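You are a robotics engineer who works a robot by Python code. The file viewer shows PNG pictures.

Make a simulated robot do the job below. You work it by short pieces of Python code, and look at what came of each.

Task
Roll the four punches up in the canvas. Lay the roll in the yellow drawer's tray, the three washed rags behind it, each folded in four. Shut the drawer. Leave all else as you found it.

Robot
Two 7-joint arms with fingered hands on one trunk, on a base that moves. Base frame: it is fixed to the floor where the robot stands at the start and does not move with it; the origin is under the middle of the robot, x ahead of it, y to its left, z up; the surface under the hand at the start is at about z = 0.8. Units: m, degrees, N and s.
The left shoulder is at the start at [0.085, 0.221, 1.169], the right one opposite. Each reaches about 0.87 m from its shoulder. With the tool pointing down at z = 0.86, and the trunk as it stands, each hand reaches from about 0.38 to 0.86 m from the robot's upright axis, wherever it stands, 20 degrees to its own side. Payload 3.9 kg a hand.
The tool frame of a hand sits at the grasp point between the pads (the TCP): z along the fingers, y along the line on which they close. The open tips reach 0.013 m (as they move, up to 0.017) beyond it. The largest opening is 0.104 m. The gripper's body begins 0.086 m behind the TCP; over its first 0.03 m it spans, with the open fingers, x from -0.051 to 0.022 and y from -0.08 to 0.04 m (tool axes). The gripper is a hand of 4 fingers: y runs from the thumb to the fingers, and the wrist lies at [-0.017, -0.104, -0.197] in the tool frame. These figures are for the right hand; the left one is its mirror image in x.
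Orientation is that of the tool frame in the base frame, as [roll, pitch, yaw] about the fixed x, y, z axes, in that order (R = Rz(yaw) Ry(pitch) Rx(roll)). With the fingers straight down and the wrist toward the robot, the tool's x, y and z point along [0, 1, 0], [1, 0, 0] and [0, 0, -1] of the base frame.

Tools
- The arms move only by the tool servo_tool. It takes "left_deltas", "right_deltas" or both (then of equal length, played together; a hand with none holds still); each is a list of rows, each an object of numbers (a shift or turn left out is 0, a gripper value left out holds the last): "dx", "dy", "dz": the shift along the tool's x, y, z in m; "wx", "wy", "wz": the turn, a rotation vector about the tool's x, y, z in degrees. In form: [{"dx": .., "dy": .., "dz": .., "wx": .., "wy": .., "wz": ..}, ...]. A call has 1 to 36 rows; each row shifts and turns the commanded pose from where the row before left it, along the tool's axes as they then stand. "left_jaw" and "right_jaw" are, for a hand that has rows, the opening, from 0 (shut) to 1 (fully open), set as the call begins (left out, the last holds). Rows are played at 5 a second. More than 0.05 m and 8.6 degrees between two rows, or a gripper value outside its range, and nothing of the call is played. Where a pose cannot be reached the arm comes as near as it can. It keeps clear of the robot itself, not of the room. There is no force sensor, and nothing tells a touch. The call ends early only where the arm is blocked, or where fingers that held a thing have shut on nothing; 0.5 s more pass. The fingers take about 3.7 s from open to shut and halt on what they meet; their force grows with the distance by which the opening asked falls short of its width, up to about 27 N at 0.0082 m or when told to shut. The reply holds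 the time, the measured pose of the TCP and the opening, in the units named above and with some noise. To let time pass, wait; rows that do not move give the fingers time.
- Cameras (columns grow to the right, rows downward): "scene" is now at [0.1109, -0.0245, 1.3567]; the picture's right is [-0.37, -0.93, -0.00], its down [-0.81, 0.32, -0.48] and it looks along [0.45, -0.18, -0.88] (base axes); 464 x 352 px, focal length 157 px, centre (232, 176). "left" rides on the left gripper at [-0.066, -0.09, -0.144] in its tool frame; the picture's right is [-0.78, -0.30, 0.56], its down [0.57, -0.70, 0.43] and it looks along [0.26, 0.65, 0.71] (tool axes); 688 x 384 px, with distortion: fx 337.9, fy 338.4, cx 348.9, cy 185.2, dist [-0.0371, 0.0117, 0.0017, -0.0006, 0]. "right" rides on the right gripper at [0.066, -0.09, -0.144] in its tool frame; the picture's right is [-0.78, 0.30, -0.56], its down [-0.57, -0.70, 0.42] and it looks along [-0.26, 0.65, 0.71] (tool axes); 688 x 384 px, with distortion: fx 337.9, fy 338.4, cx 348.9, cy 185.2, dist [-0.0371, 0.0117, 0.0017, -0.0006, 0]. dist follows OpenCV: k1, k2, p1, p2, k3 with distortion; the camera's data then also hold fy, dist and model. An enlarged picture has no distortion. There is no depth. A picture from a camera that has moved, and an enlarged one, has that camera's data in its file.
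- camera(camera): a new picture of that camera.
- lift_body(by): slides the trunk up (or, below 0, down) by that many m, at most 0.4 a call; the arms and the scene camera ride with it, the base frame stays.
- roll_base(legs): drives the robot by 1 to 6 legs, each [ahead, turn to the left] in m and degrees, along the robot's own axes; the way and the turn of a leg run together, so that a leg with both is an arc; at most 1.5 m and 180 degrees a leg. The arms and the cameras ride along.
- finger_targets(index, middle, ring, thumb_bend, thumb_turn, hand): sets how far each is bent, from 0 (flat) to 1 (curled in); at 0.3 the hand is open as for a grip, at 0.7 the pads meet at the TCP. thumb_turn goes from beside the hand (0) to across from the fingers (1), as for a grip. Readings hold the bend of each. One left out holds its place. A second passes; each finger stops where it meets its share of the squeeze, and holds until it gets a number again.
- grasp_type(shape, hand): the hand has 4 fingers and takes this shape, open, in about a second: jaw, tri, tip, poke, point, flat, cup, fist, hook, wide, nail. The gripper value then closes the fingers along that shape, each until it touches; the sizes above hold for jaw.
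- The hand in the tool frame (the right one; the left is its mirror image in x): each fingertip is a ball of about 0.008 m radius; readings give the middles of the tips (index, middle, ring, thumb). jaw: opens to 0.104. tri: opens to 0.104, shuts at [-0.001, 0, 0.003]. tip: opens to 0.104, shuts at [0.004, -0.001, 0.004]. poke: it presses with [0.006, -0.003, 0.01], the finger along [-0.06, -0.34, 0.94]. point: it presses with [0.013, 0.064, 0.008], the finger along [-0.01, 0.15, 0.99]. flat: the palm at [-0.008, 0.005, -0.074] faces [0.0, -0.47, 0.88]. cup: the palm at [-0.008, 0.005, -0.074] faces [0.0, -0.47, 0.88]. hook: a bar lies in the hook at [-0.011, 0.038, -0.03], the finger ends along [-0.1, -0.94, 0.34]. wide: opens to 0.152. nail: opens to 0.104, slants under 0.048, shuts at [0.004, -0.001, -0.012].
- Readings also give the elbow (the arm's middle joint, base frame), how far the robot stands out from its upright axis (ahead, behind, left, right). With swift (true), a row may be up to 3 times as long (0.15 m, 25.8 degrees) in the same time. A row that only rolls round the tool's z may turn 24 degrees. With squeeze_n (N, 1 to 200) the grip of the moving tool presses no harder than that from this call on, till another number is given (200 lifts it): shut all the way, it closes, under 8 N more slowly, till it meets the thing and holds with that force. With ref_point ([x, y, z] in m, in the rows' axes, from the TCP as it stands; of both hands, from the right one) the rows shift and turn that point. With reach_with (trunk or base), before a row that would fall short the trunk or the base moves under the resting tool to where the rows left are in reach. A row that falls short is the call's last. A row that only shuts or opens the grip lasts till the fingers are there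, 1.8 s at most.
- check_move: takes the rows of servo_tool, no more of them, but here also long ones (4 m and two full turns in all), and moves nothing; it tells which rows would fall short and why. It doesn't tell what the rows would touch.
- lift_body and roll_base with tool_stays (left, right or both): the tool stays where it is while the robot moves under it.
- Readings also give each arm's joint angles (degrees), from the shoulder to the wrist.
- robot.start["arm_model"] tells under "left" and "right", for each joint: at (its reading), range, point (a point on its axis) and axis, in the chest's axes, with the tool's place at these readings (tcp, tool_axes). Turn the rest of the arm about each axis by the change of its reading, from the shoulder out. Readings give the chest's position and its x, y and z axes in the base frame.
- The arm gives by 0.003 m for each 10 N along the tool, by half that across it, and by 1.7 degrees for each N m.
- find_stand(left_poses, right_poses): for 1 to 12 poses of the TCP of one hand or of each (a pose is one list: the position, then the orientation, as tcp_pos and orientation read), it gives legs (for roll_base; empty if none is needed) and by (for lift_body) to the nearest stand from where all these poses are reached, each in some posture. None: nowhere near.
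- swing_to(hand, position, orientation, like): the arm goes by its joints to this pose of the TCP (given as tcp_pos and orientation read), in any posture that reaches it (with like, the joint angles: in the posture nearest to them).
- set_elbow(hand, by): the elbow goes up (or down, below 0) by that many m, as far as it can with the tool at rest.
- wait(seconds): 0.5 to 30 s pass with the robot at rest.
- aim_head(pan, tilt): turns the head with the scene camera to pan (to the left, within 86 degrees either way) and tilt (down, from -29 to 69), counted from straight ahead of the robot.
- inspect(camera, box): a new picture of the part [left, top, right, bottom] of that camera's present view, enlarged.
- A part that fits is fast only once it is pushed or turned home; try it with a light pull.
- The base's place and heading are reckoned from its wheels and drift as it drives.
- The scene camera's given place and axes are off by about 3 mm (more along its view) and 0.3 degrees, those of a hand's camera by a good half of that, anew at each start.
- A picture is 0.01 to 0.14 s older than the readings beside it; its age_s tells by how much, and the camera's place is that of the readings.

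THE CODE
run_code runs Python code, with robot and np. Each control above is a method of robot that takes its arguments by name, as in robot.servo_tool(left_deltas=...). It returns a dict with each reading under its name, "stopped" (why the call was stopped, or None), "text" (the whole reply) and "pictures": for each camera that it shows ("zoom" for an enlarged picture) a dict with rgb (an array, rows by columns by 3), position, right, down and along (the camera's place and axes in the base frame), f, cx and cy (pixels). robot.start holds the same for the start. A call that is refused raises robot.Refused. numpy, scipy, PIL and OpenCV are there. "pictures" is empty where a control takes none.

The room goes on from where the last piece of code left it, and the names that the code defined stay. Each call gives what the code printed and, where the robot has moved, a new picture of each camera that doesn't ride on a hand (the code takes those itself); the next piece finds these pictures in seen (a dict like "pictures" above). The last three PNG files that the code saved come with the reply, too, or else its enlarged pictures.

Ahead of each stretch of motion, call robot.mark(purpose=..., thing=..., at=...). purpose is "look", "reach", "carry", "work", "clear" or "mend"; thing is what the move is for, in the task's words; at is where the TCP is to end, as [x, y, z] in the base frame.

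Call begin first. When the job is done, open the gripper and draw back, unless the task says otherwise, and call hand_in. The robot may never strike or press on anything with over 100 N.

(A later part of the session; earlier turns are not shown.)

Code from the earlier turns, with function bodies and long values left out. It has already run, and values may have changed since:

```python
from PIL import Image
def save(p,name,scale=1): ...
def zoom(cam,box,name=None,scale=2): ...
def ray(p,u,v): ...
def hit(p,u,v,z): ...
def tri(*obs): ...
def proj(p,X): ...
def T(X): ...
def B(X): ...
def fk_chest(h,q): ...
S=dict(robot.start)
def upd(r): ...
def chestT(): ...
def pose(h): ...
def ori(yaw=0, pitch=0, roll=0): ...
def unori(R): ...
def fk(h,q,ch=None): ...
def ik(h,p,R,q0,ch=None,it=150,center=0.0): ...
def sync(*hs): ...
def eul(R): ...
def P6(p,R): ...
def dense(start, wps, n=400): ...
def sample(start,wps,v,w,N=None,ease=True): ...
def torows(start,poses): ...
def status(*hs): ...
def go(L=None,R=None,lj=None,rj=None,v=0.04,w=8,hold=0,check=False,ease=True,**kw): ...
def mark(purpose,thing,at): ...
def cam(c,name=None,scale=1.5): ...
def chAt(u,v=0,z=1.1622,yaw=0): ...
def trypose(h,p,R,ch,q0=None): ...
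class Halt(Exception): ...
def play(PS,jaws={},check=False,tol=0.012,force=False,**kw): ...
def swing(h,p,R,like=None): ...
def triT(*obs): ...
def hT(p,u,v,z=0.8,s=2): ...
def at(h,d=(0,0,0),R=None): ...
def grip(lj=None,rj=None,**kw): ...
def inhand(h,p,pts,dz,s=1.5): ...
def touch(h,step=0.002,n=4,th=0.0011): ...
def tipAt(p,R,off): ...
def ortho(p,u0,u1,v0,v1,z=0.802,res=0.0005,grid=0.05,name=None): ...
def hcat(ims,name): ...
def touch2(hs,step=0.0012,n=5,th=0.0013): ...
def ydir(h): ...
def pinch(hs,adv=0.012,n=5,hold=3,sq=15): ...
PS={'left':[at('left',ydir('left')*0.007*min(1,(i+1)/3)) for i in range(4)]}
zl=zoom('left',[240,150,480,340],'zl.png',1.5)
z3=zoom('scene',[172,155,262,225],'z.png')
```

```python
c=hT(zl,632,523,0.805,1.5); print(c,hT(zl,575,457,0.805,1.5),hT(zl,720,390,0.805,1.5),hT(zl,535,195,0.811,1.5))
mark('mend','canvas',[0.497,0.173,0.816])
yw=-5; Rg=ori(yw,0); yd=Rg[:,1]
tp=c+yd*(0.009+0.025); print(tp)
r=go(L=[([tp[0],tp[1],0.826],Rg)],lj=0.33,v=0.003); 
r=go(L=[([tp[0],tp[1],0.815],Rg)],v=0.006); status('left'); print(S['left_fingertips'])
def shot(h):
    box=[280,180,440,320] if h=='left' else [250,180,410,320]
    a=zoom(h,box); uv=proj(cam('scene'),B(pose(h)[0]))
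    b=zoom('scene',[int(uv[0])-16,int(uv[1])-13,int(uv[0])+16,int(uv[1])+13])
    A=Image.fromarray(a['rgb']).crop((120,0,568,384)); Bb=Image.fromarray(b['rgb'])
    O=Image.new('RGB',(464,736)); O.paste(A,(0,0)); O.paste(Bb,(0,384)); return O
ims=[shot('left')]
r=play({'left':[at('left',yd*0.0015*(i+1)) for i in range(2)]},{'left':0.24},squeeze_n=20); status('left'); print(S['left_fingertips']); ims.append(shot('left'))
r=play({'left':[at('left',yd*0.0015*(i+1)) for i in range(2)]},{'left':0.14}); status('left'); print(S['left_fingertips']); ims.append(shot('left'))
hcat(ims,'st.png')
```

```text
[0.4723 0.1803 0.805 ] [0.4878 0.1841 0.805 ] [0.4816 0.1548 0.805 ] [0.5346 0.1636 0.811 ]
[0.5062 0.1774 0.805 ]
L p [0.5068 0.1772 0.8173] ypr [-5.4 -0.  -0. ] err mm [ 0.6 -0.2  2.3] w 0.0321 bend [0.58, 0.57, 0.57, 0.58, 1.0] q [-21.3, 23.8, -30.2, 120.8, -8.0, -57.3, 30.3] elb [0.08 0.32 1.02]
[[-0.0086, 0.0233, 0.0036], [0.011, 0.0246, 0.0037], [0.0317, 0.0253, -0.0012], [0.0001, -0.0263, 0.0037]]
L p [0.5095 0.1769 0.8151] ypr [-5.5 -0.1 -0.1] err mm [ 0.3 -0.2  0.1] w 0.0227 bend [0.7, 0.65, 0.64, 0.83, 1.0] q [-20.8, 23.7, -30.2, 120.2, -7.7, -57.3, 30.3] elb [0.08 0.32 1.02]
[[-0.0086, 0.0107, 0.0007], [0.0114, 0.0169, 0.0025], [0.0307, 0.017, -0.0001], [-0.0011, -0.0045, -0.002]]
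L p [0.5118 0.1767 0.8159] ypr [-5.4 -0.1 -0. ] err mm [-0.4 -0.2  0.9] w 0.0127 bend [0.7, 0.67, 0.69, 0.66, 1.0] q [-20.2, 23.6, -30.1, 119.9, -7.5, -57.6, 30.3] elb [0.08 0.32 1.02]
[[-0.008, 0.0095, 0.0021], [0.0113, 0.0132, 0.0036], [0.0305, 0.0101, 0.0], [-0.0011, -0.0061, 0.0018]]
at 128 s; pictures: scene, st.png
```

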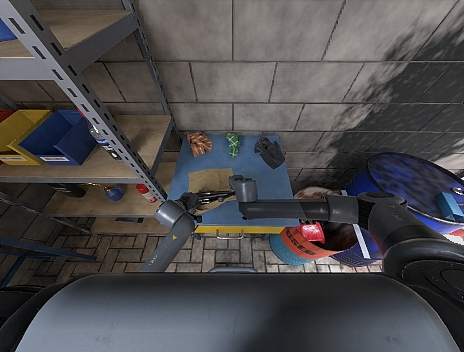

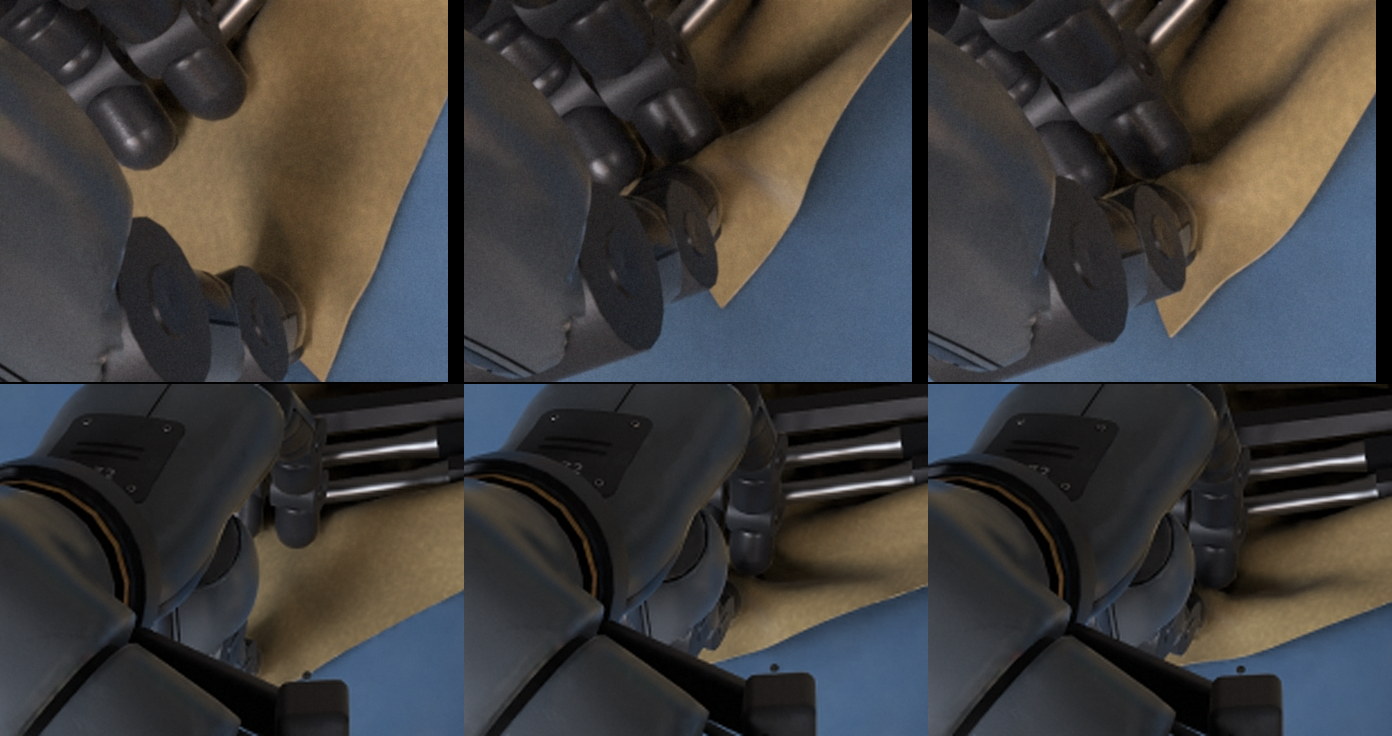

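```python
r=grip(lj=0,squeeze_n=20); status('left'); print(S['left_fingertips']); ims=[shot('left')]
r=go(L=at('left',(0.002,0.002,0.014)),v=0.007); status('left'); print(S['left_fingertips']); ims.append(shot('left')); ims.append(shot('right'))
hcat(ims,'st.png')
```

```text
L p [0.5123 0.1765 0.8163] ypr [-5.5 -0.1 -0.1] err mm [ 0.2 -0.4  1.3] w 0.0062 bend [0.7, 0.7, 0.7, 0.69, 1.0] q [-20.2, 23.6, -30.1, 120.0, -7.5, -57.6, 30.3] elb [0.08 0.32 1.02]
[[-0.0068, 0.0078, 0.003], [0.0109, 0.0074, 0.0018], [0.0296, 0.0064, 0.0007], [0.0011, -0.0041, -0.0007]]
L p [0.5146 0.1783 0.8284] ypr [-5.5 -0.2 -0.1] err mm [ 0.4 -0.5 -0.6] w 0.0043 bend [0.7, 0.7, 0.71, 0.7, 1.0] q [-19.8, 24.0, -29.6, 121.9, -6.3, -59.8, 29.7] elb [0.09 0.32 1.02]
[[-0.0068, 0.0078, 0.003], [0.0109, 0.0074, 0.0018], [0.0304, 0.0054, 0.0002], [0.0011, -0.0041, -0.0007]]
at 133 s; pictures: scene, st.png
```

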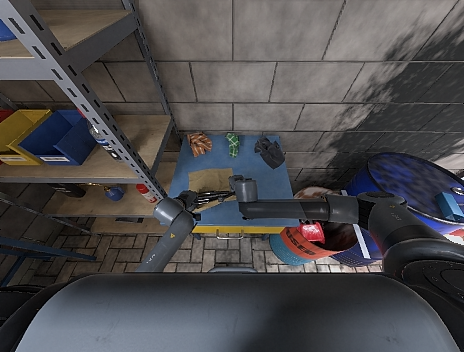

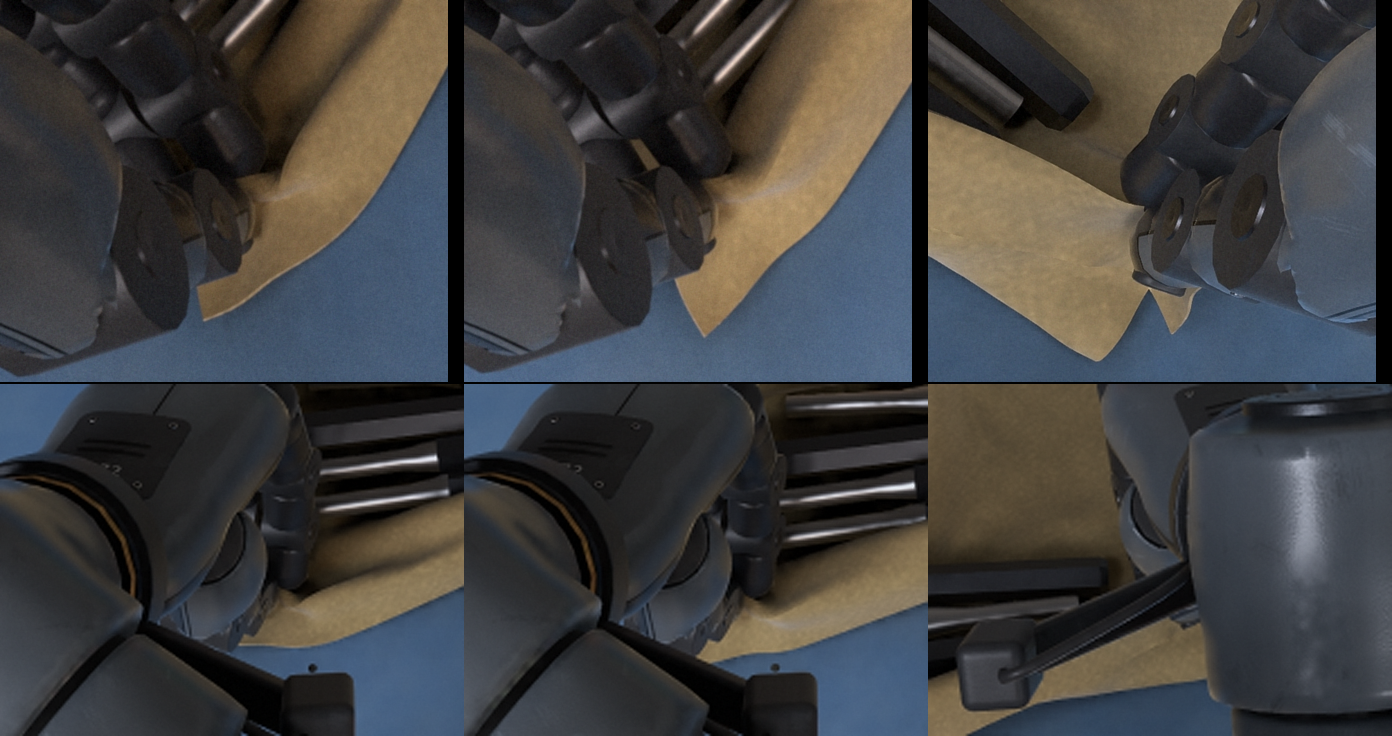

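```python
mark('work','canvas',[0.59,0.2,0.838])
r=go(L=[([0.532,0.188,0.841],ori(-3,0)),([0.562,0.196,0.842],ori(0,0))],v=0.008); status('left')
r=go(L=([0.590,0.200,0.840],ori(0,0)),R=([0.606,-0.002,0.836],ori(12,0)),v=0.008); status()
l=cam('left','l.png'); r15=cam('right','r.png'); z3=zoom('scene',[172,155,262,225],'z.png')
```

```text
L p [0.563  0.1953 0.8411] ypr [-0.2 -0.3  0.1] err mm [ 1.  -0.7 -0.9] w 0.0043 bend [0.7, 0.7, 0.71, 0.7, 1.0] q [-11.9, 21.6, -26.0, 117.2, -4.2, -64.5, 31.4] elb [0.13 0.32 1.01]
L p [0.5901 0.2    0.8393] ypr [-0.3 -0.3  0.1] err mm [ 0.1 -0.  -0.7] w 0.0043 bend [0.7, 0.7, 0.71, 0.7, 1.0] q [-7.2, 21.2, -24.8, 112.7, -1.8, -64.4, 30.6] elb [0.15 0.32 1.01]
R p [ 0.6066 -0.0019  0.8369] ypr [11.8  0.2  0.1] err mm [0.6 0.1 0.9] w 0.0 bend [0.7, 0.71, 0.72, 0.7, 1.0] q [43.4, 38.5, -83.0, 103.9, 9.6, -62.8, 83.4] elb [ 0.38 -0.35  1.12]
at 137 s; pictures: scene, l.png, r.png, z.png
```

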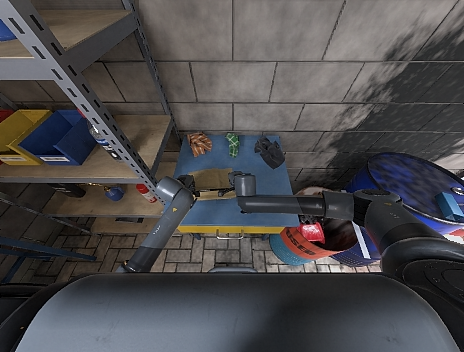

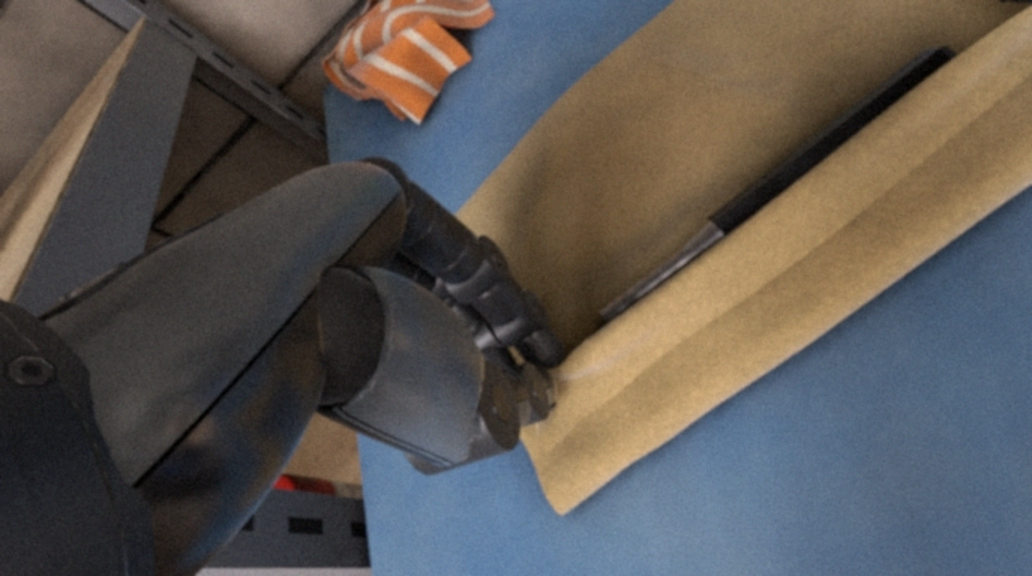

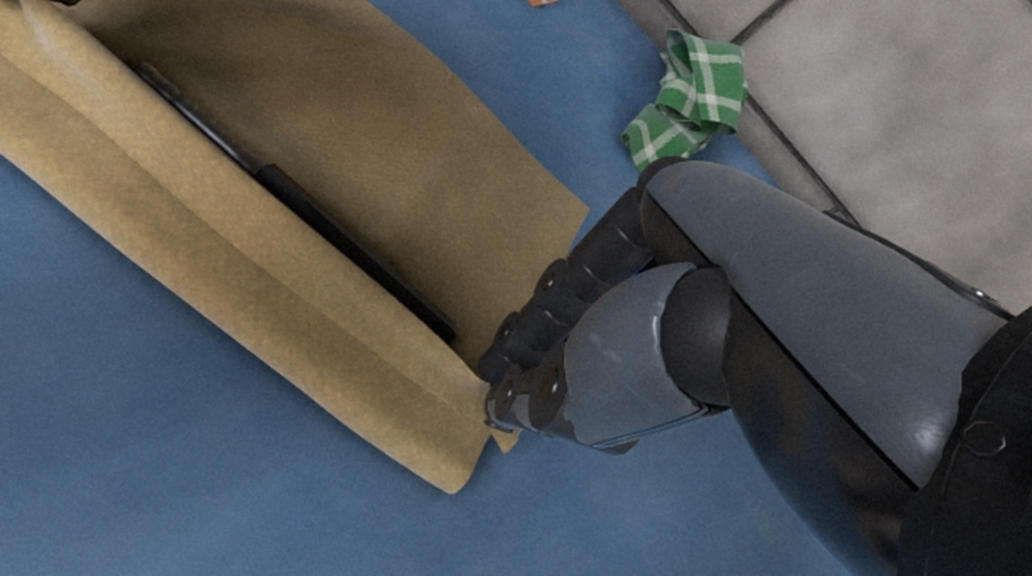

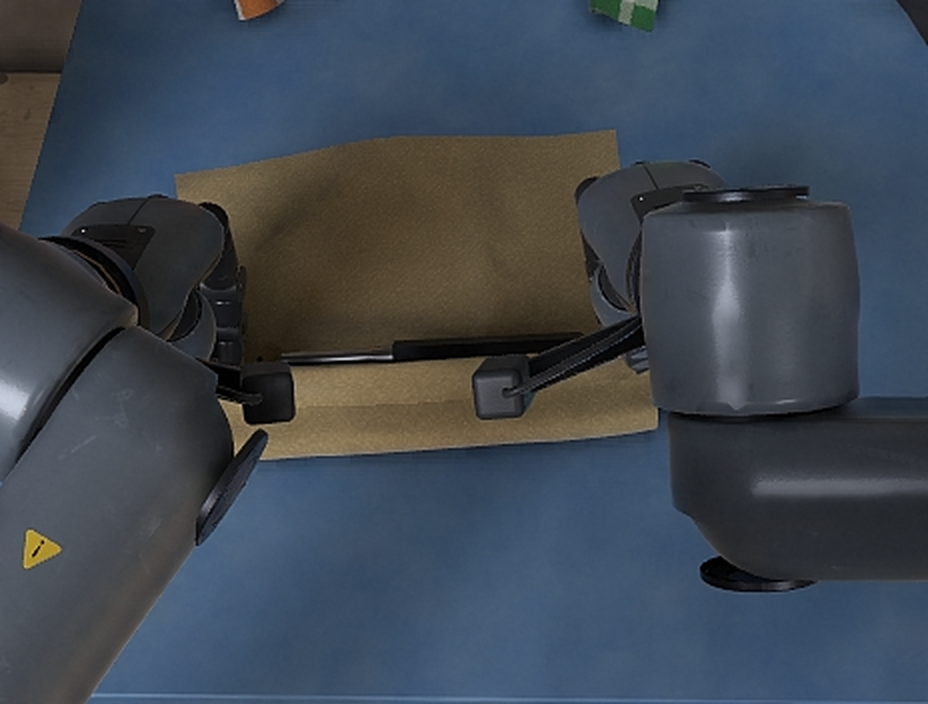

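```python
print(hT(z3,580,338,0.809),hT(z3,395,351,0.809),hT(z3,283,357,0.809),'rear',hT(z3,270,460,0.806),hT(z3,655,430,0.806))
r=go(L=([0.601,0.202,0.828],ori(0,0)),R=([0.617,-0.002,0.824],ori(12,0)),v=0.006); status()
mark('clear','canvas',[0.63,-0.01,0.86])
r=grip(rj=0.25)
r=go(R=[at('right',(0.008,0,0.012)),at('right',(0.03,-0.005,0.04))],v=0.012)
l=cam('left','l.png'); r15=cam('right','r.png'); z3=zoom('scene',[172,155,262,225],'z.png')
```

```text
[0.6169 0.0201 0.809 ] [0.6091 0.1108 0.809 ] [0.6054 0.1654 0.809 ] rear [0.5514 0.1653 0.806 ] [ 0.5681 -0.0166  0.806 ]
L p [0.6012 0.2009 0.8273] ypr [-0.3 -0.3  0.1] err mm [ 0.2 -1.1 -0.7] w 0.0043 bend [0.7, 0.7, 0.71, 0.7, 1.0] q [-5.6, 20.7, -24.7, 109.0, -1.5, -62.4, 30.6] elb [0.16 0.31 1.01]
R p [ 0.6175 -0.0017  0.8243] ypr [11.9  0.2  0.1] err mm [0.5 0.3 0.3] w 0.0 bend [0.7, 0.71, 0.72, 0.7, 1.0] q [43.4, 36.9, -83.0, 99.9, 9.6, -60.4, 82.9] elb [ 0.38 -0.35  1.11]
at 141 s; pictures: scene, l.png, r.png, z.png
```

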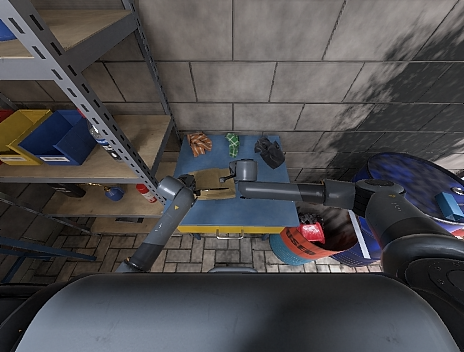

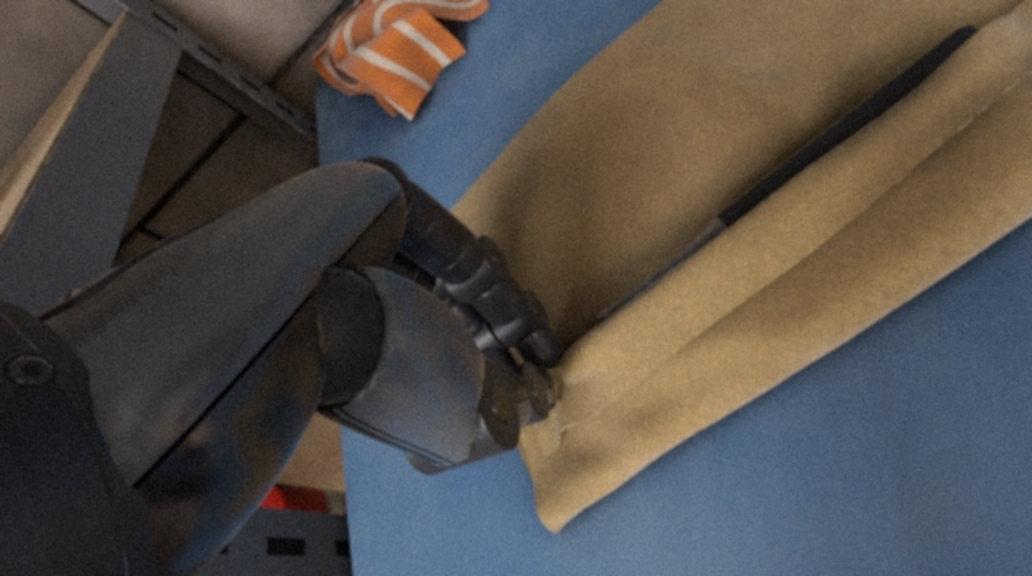

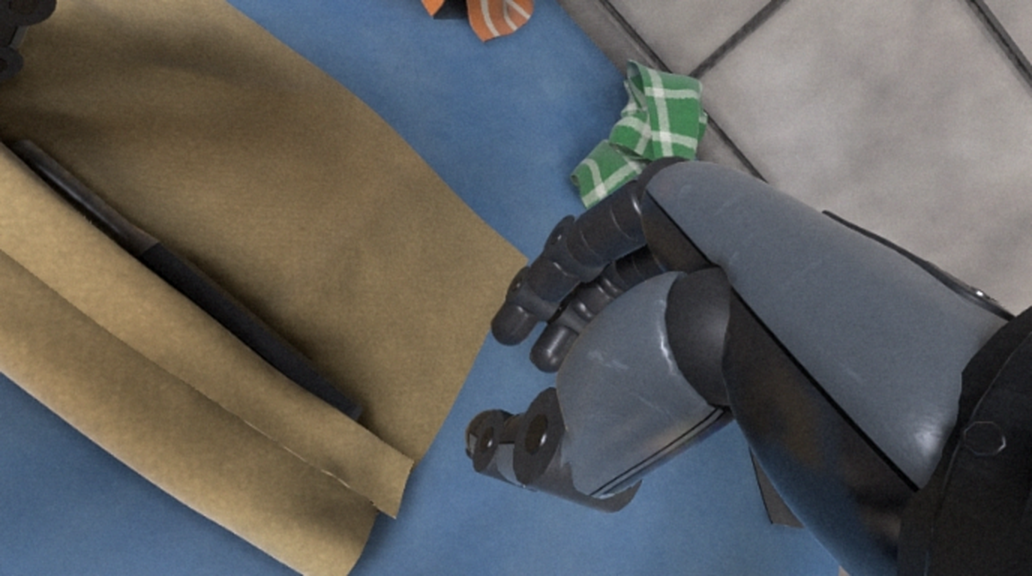

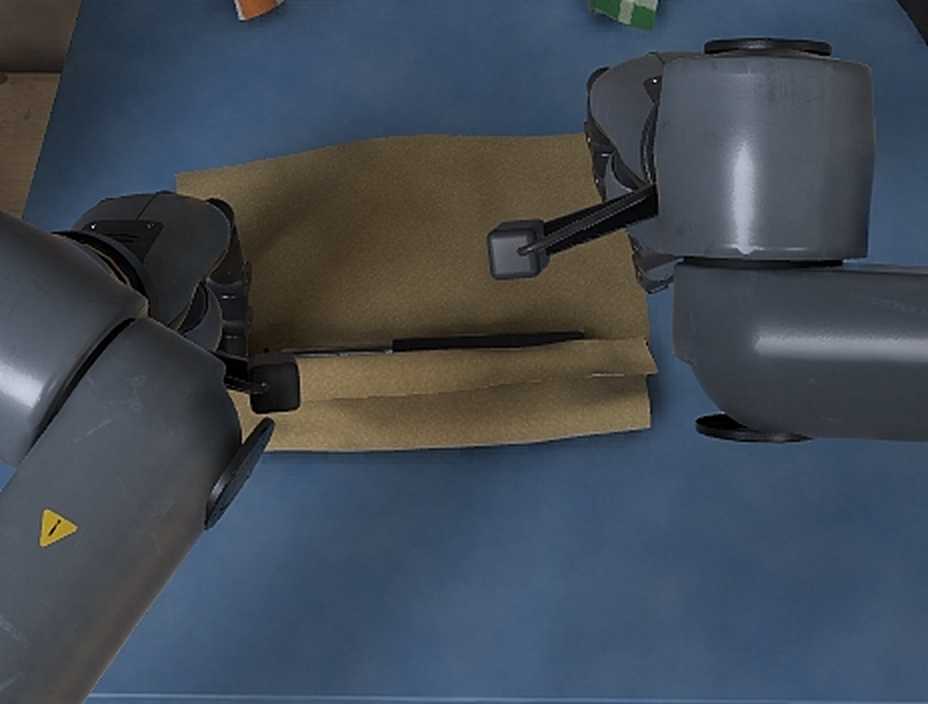

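```python
za=zoom('right',[120,220,320,384],'za.png',1.5); zb=zoom('left',[330,170,530,370],'zb.png',1.5); zc=zoom('scene',[205,180,245,210],'zc.png')
print('hem corner',triT((r15,395/1.5,518/1.5),(z3,658/2,373/2)),'apex',triT((r15,413/1.5,462/1.5),(z3,644/2,338/2)))
```

```text
hem corner (array([ 0.6091, -0.019 ,  0.7885]), array([0.3, 0.3])) apex (array([ 0.6333, -0.0124,  0.7823]), array([0.6, 0.6]))
at 141 s; pictures: za.png, zb.png, zc.png
```

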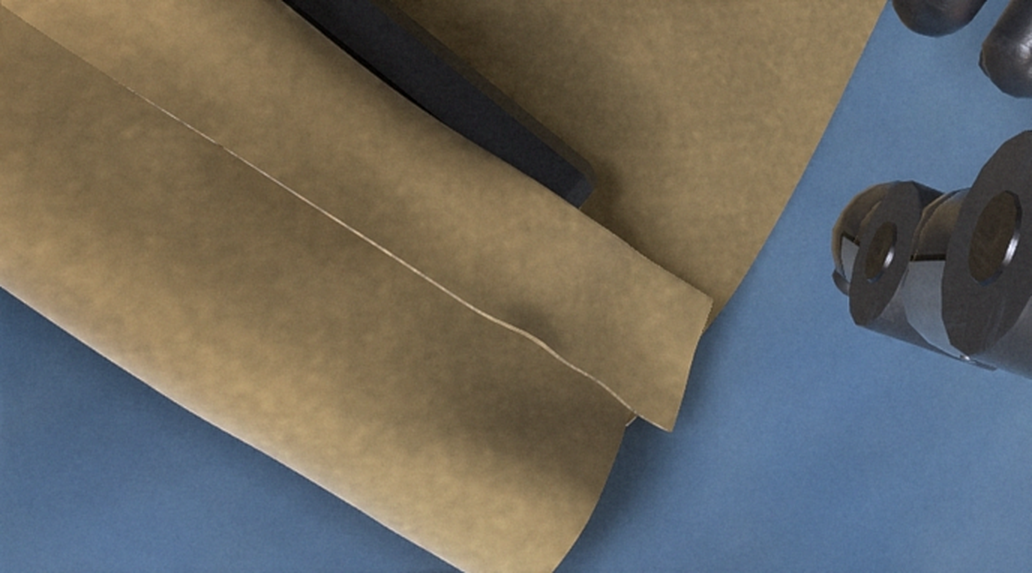

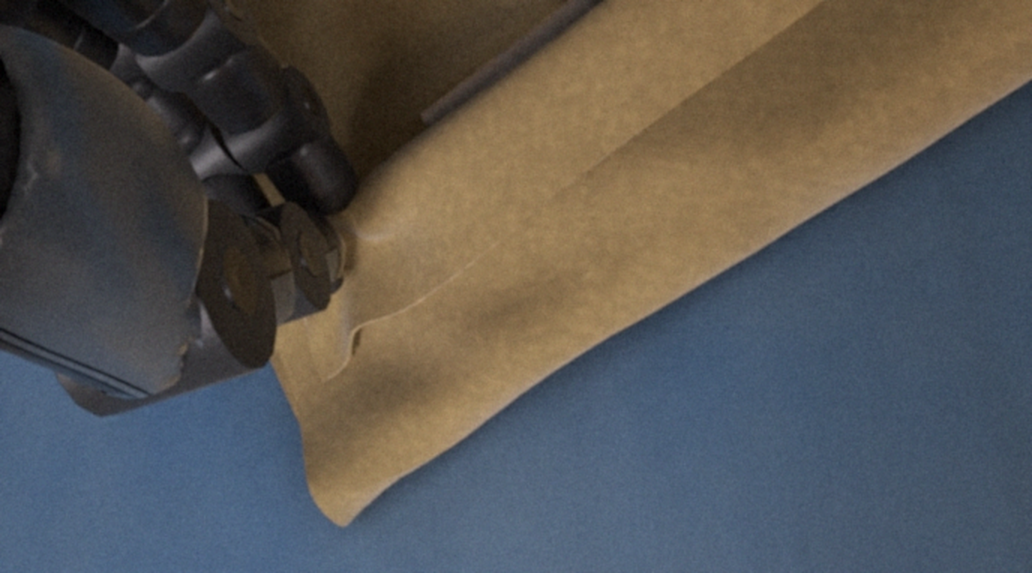

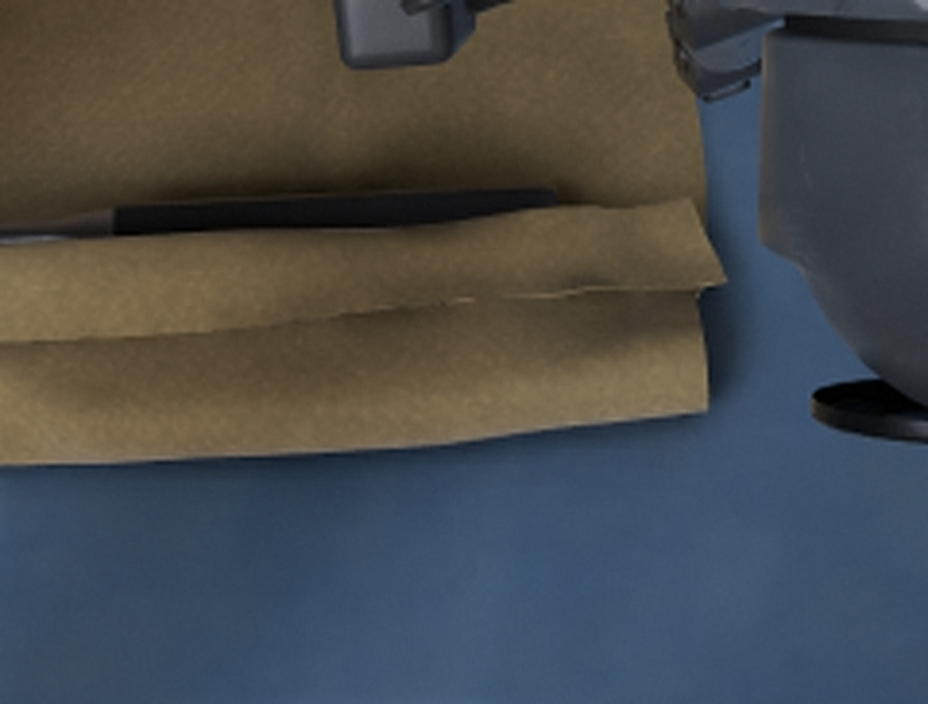

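```python
mark('clear','canvas',[0.62,0.205,0.86])
r=grip(lj=0.25)
r=go(L=[at('left',(0.008,0,0.012)),at('left',(0.02,0.003,0.04))],v=0.012); status()
l=cam('left','l.png'); r15=cam('right','r.png'); z3=zoom('scene',[172,155,262,225],'z.png')
```

```text
L p [0.6219 0.2043 0.8677] ypr [-0.3 -0.2  0.1] err mm [ 0.9 -0.7 -0.3] w 0.0259 bend [0.59, 0.6, 0.6, 0.6, 1.0] q [-0.9, 22.1, -23.2, 111.6, 2.4, -68.7, 29.9] elb [0.19 0.32 1.01]
R p [ 0.6475 -0.0067  0.8643] ypr [11.8  0.2  0. ] err mm [0.5 0.3 0.3] w 0.027 bend [0.6, 0.6, 0.6, 0.59, 1.0] q [48.0, 39.0, -80.4, 101.6, 16.6, -61.4, 79.2] elb [ 0.4  -0.35  1.14]
at 143 s; pictures: scene, l.png, r.png, z.png
```

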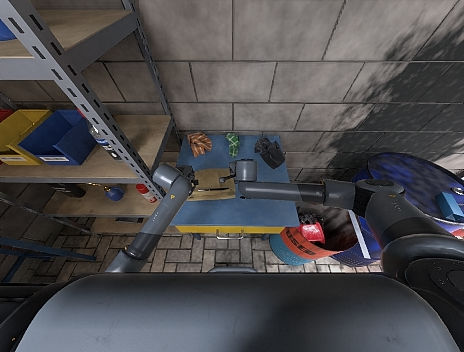

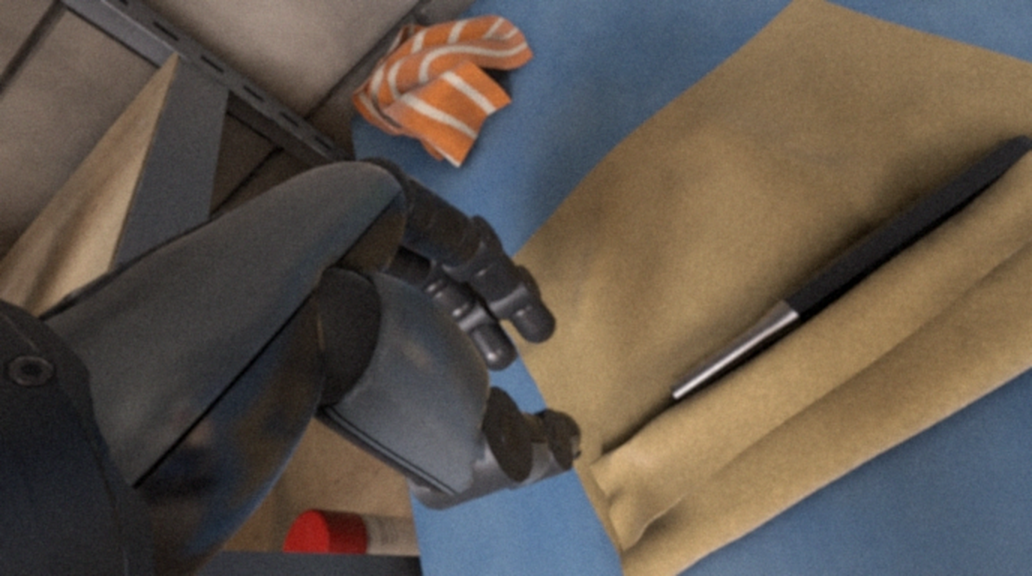

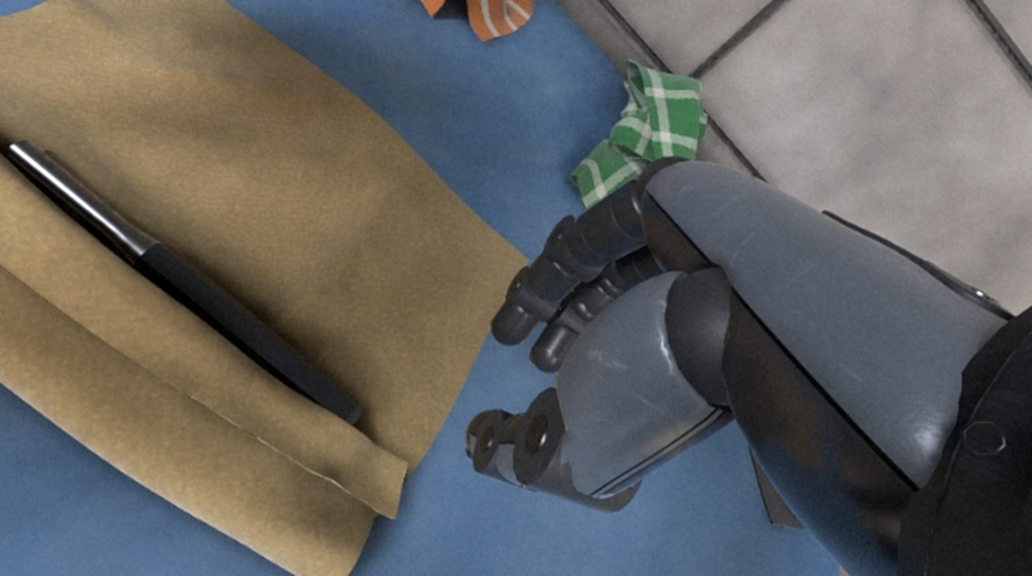

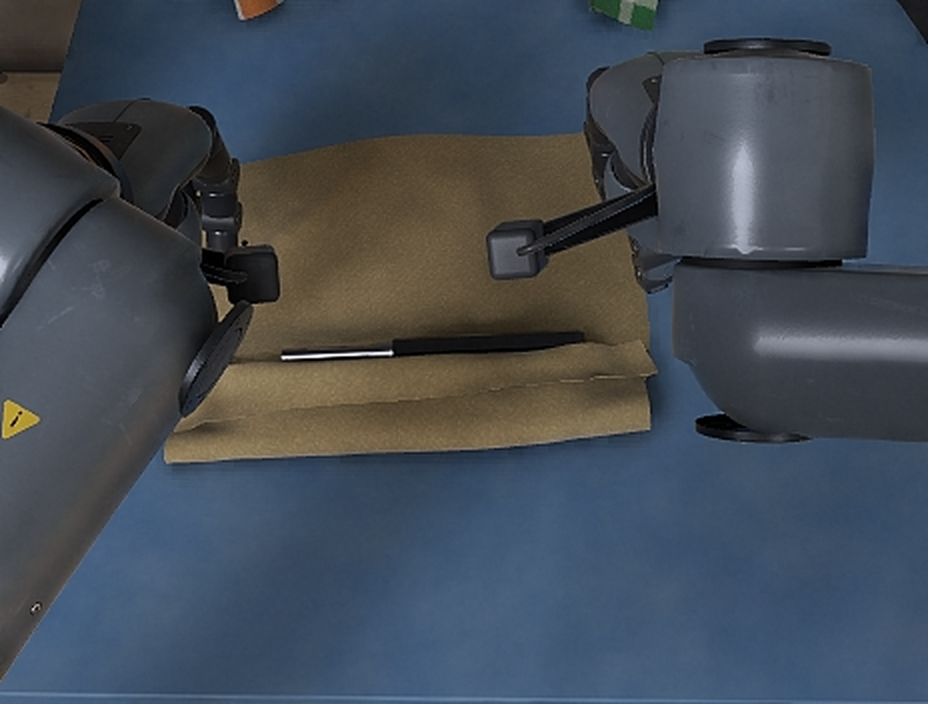

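```python
hcat([ortho(p,0.52,0.70,-0.05,0.25,res=0.0006,z=zz_,grid=0.02) for p,zz_ in ((l,0.805+0.015),(r15,0.8015+0.015),(z3,0.802+0.015))],'o.png')
```

```text
at 143 s; pictures: o.png
```

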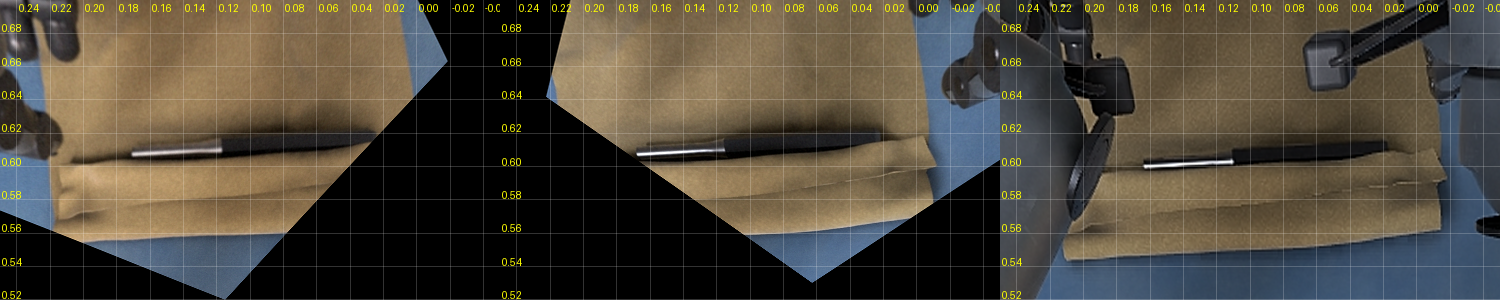

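```python
ZL,ZR=0.8053,0.8015
FT=[0,0.021,0.004]
RL=ori(-18,-10); RR=ori(22,-10)
def fl(u,v,h,R=None): return tipAt([u,v,ZL+0.008+h],RL if R is None else R,FT)
def fr(u,v,h,R=None): return tipAt([u,v,ZR+0.008+h],RR if R is None else R,FT)
mark('work','canvas',[0.60,0.165,0.83])
sync()
r=go(L=[fl(0.585,0.168,0.04),fl(0.578,0.165,0.016)],R=[fr(0.60,0.04,0.04),fr(0.591,0.045,0.0175)],v=0.02,w=6); status()
ims=[shot('left'),shot('right')]
r=go(L=fl(0.603,0.167,0.0155),R=fr(0.613,0.047,0.017),v=0.006); status()
l=cam('left','l.png'); r15=cam('right','r.png'); hcat(ims,'st.png')
```

```text
L p [0.5587 0.1709 0.8364] ypr [-17.9  -9.8   0.1] err mm [-0.3 -0.3 -0.5] w 0.0259 bend [0.59, 0.6, 0.6, 0.6, 1.0] q [-3.2, 26.6, -28.3, 115.5, 13.9, -72.6, 17.0] elb [0.18 0.34 1.01]
R p [0.573  0.037  0.8348] ypr [22.1 -9.8 -0.2] err mm [ 0.6 -0.5  0.2] w 0.027 bend [0.6, 0.6, 0.6, 0.59, 1.0] q [49.2, 33.8, -84.9, 103.3, 25.4, -63.9, 71.9] elb [ 0.4  -0.33  1.13]
L p [0.5843 0.1728 0.8362] ypr [-17.9  -9.8   0.2] err mm [ 0.4 -0.4 -0.2] w 0.0259 bend [0.6, 0.6, 0.6, 0.6, 1.0] q [1.1, 25.8, -27.6, 111.1, 15.9, -72.4, 16.2] elb [0.2  0.34 1.02]
R p [0.5947 0.0385 0.8337] ypr [22.1 -9.8 -0.1] err mm [ 0.2 -1.  -0.4] w 0.027 bend [0.6, 0.6, 0.6, 0.59, 1.0] q [50.5, 32.3, -83.9, 99.1, 27.8, -62.0, 69.4] elb [ 0.41 -0.32  1.13]
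at 147 s; pictures: scene, l.png, r.png, st.png
```

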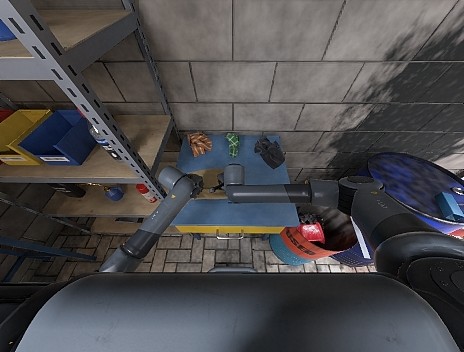

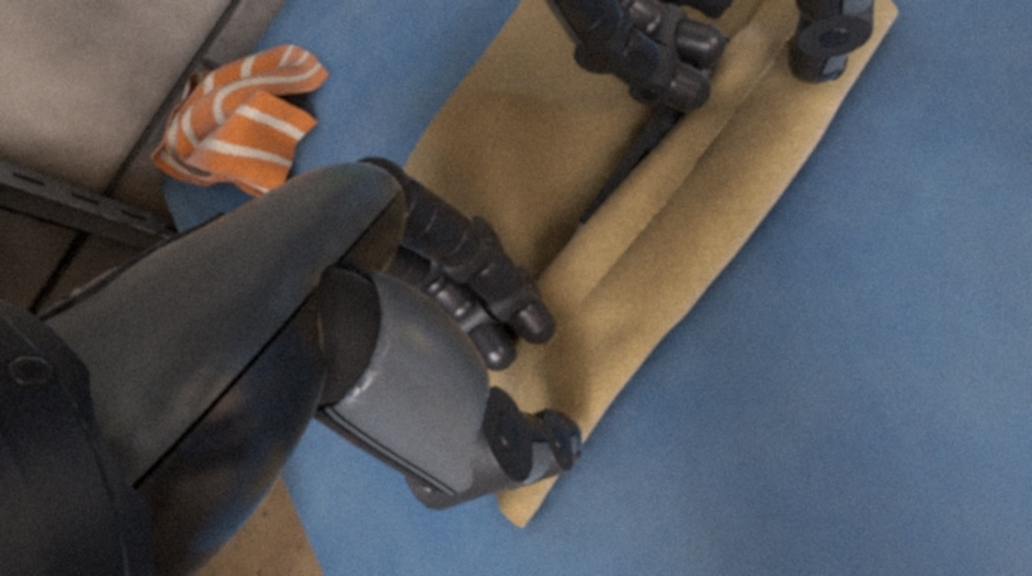

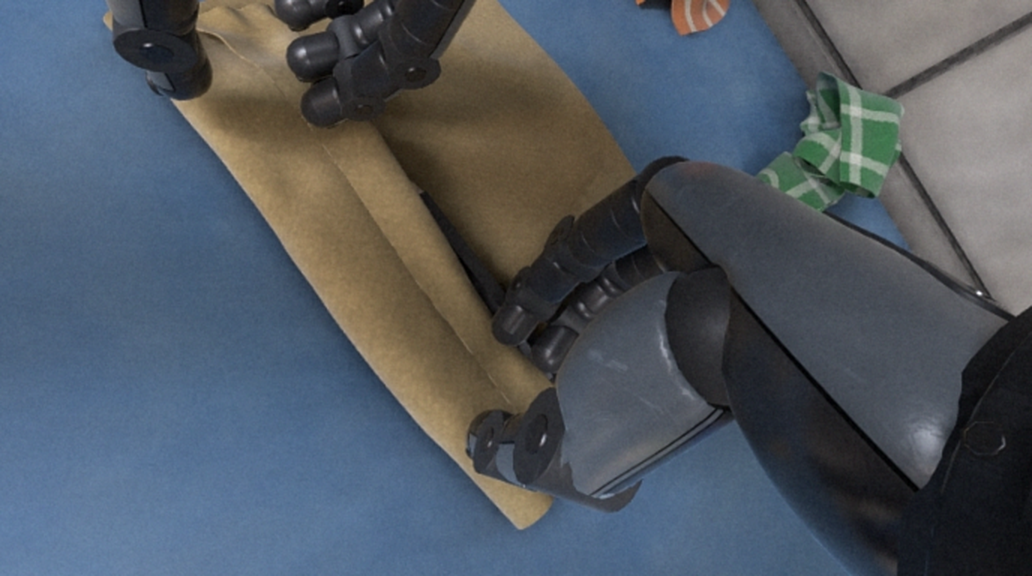

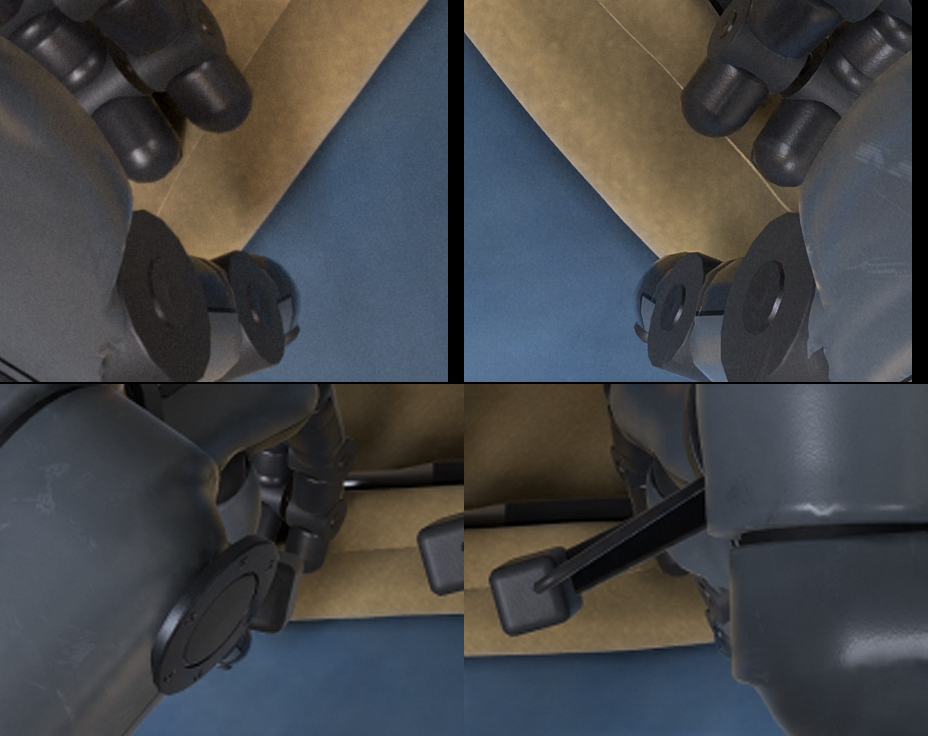

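```python
hcat([ortho(p,0.52,0.70,-0.05,0.25,res=0.0005,z=zz_,grid=0.02) for p,zz_ in ((l,0.805+0.014),(r15,0.8015+0.014))],'o.png')
za=zoom('right',[120,0,320,140],'za.png',1.5); zb=zoom('left',[400,0,600,140],'zb.png',1.5)
```

```text
at 147 s; pictures: o.png, za.png, zb.png
```

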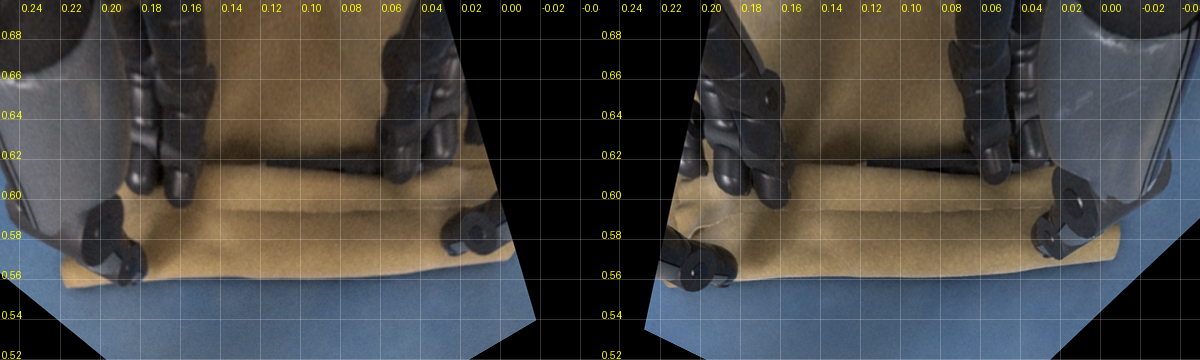

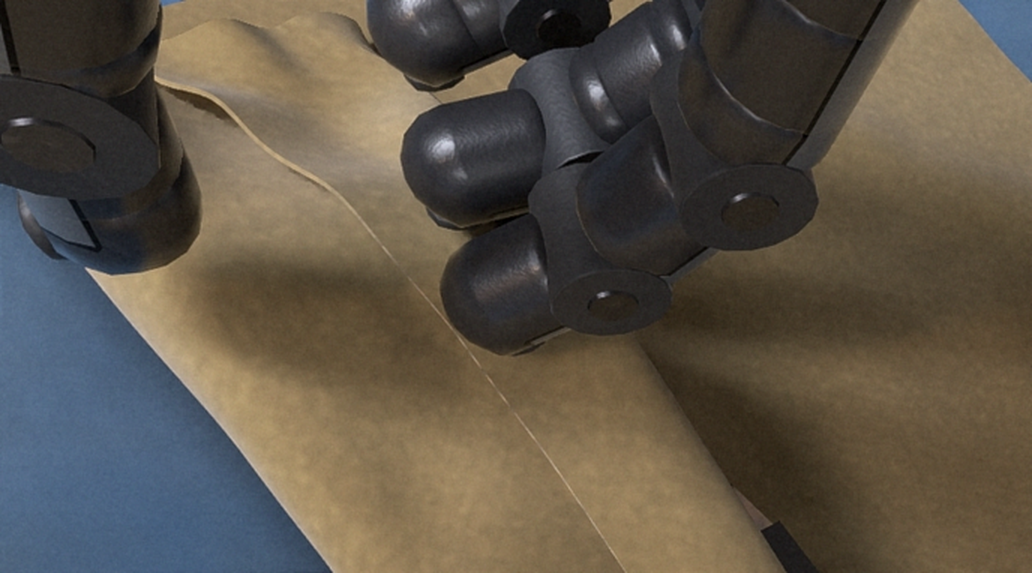

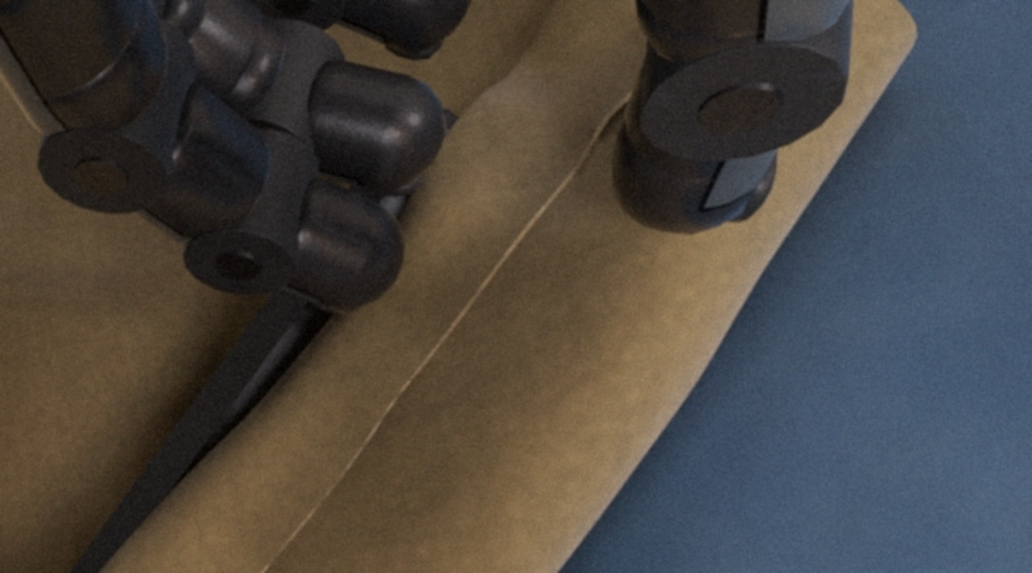

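```python
r=go(R=[fr(0.605,0.047,0.023),fr(0.596,0.047,0.021),fr(0.597,0.047,0.0145)],v=0.01); status('right')
r=go(L=fl(0.620,0.168,0.0135),R=fr(0.622,0.049,0.0140),v=0.006); status()
l=cam('left'); r15=cam('right')
hcat([ortho(p,0.52,0.70,-0.05,0.25,res=0.0005,z=zz_,grid=0.02) for p,zz_ in ((l,0.805+0.014),(r15,0.8015+0.014))],'o.png')
za=zoom('right',[120,0,420,260],'za.png',1.5); zb=zoom('left',[300,0,600,260],'zb.png',1.5)
```

```text
R p [0.5784 0.0395 0.8321] ypr [22.1 -9.7 -0.1] err mm [-0.1  0.   0.5] w 0.027 bend [0.61, 0.6, 0.6, 0.59, 1.0] q [49.9, 33.0, -85.3, 101.6, 25.9, -62.8, 71.8] elb [ 0.41 -0.32  1.13]
L p [0.6005 0.1739 0.834 ] ypr [-17.8  -9.8   0.1] err mm [-0.5 -0.3 -0.4] w 0.0275 bend [0.6, 0.6, 0.6, 0.6, 1.0] q [3.8, 25.3, -27.4, 107.7, 17.0, -71.8, 15.7] elb [0.21 0.33 1.02]
R p [0.6033 0.0412 0.8313] ypr [22.1 -9.8 -0.1] err mm [-0.1 -0.3  0.2] w 0.0273 bend [0.6, 0.6, 0.6, 0.59, 1.0] q [51.3, 31.3, -84.2, 96.8, 28.7, -60.8, 69.0] elb [ 0.41 -0.31  1.13]
at 149 s; pictures: scene, o.png, za.png, zb.png
```

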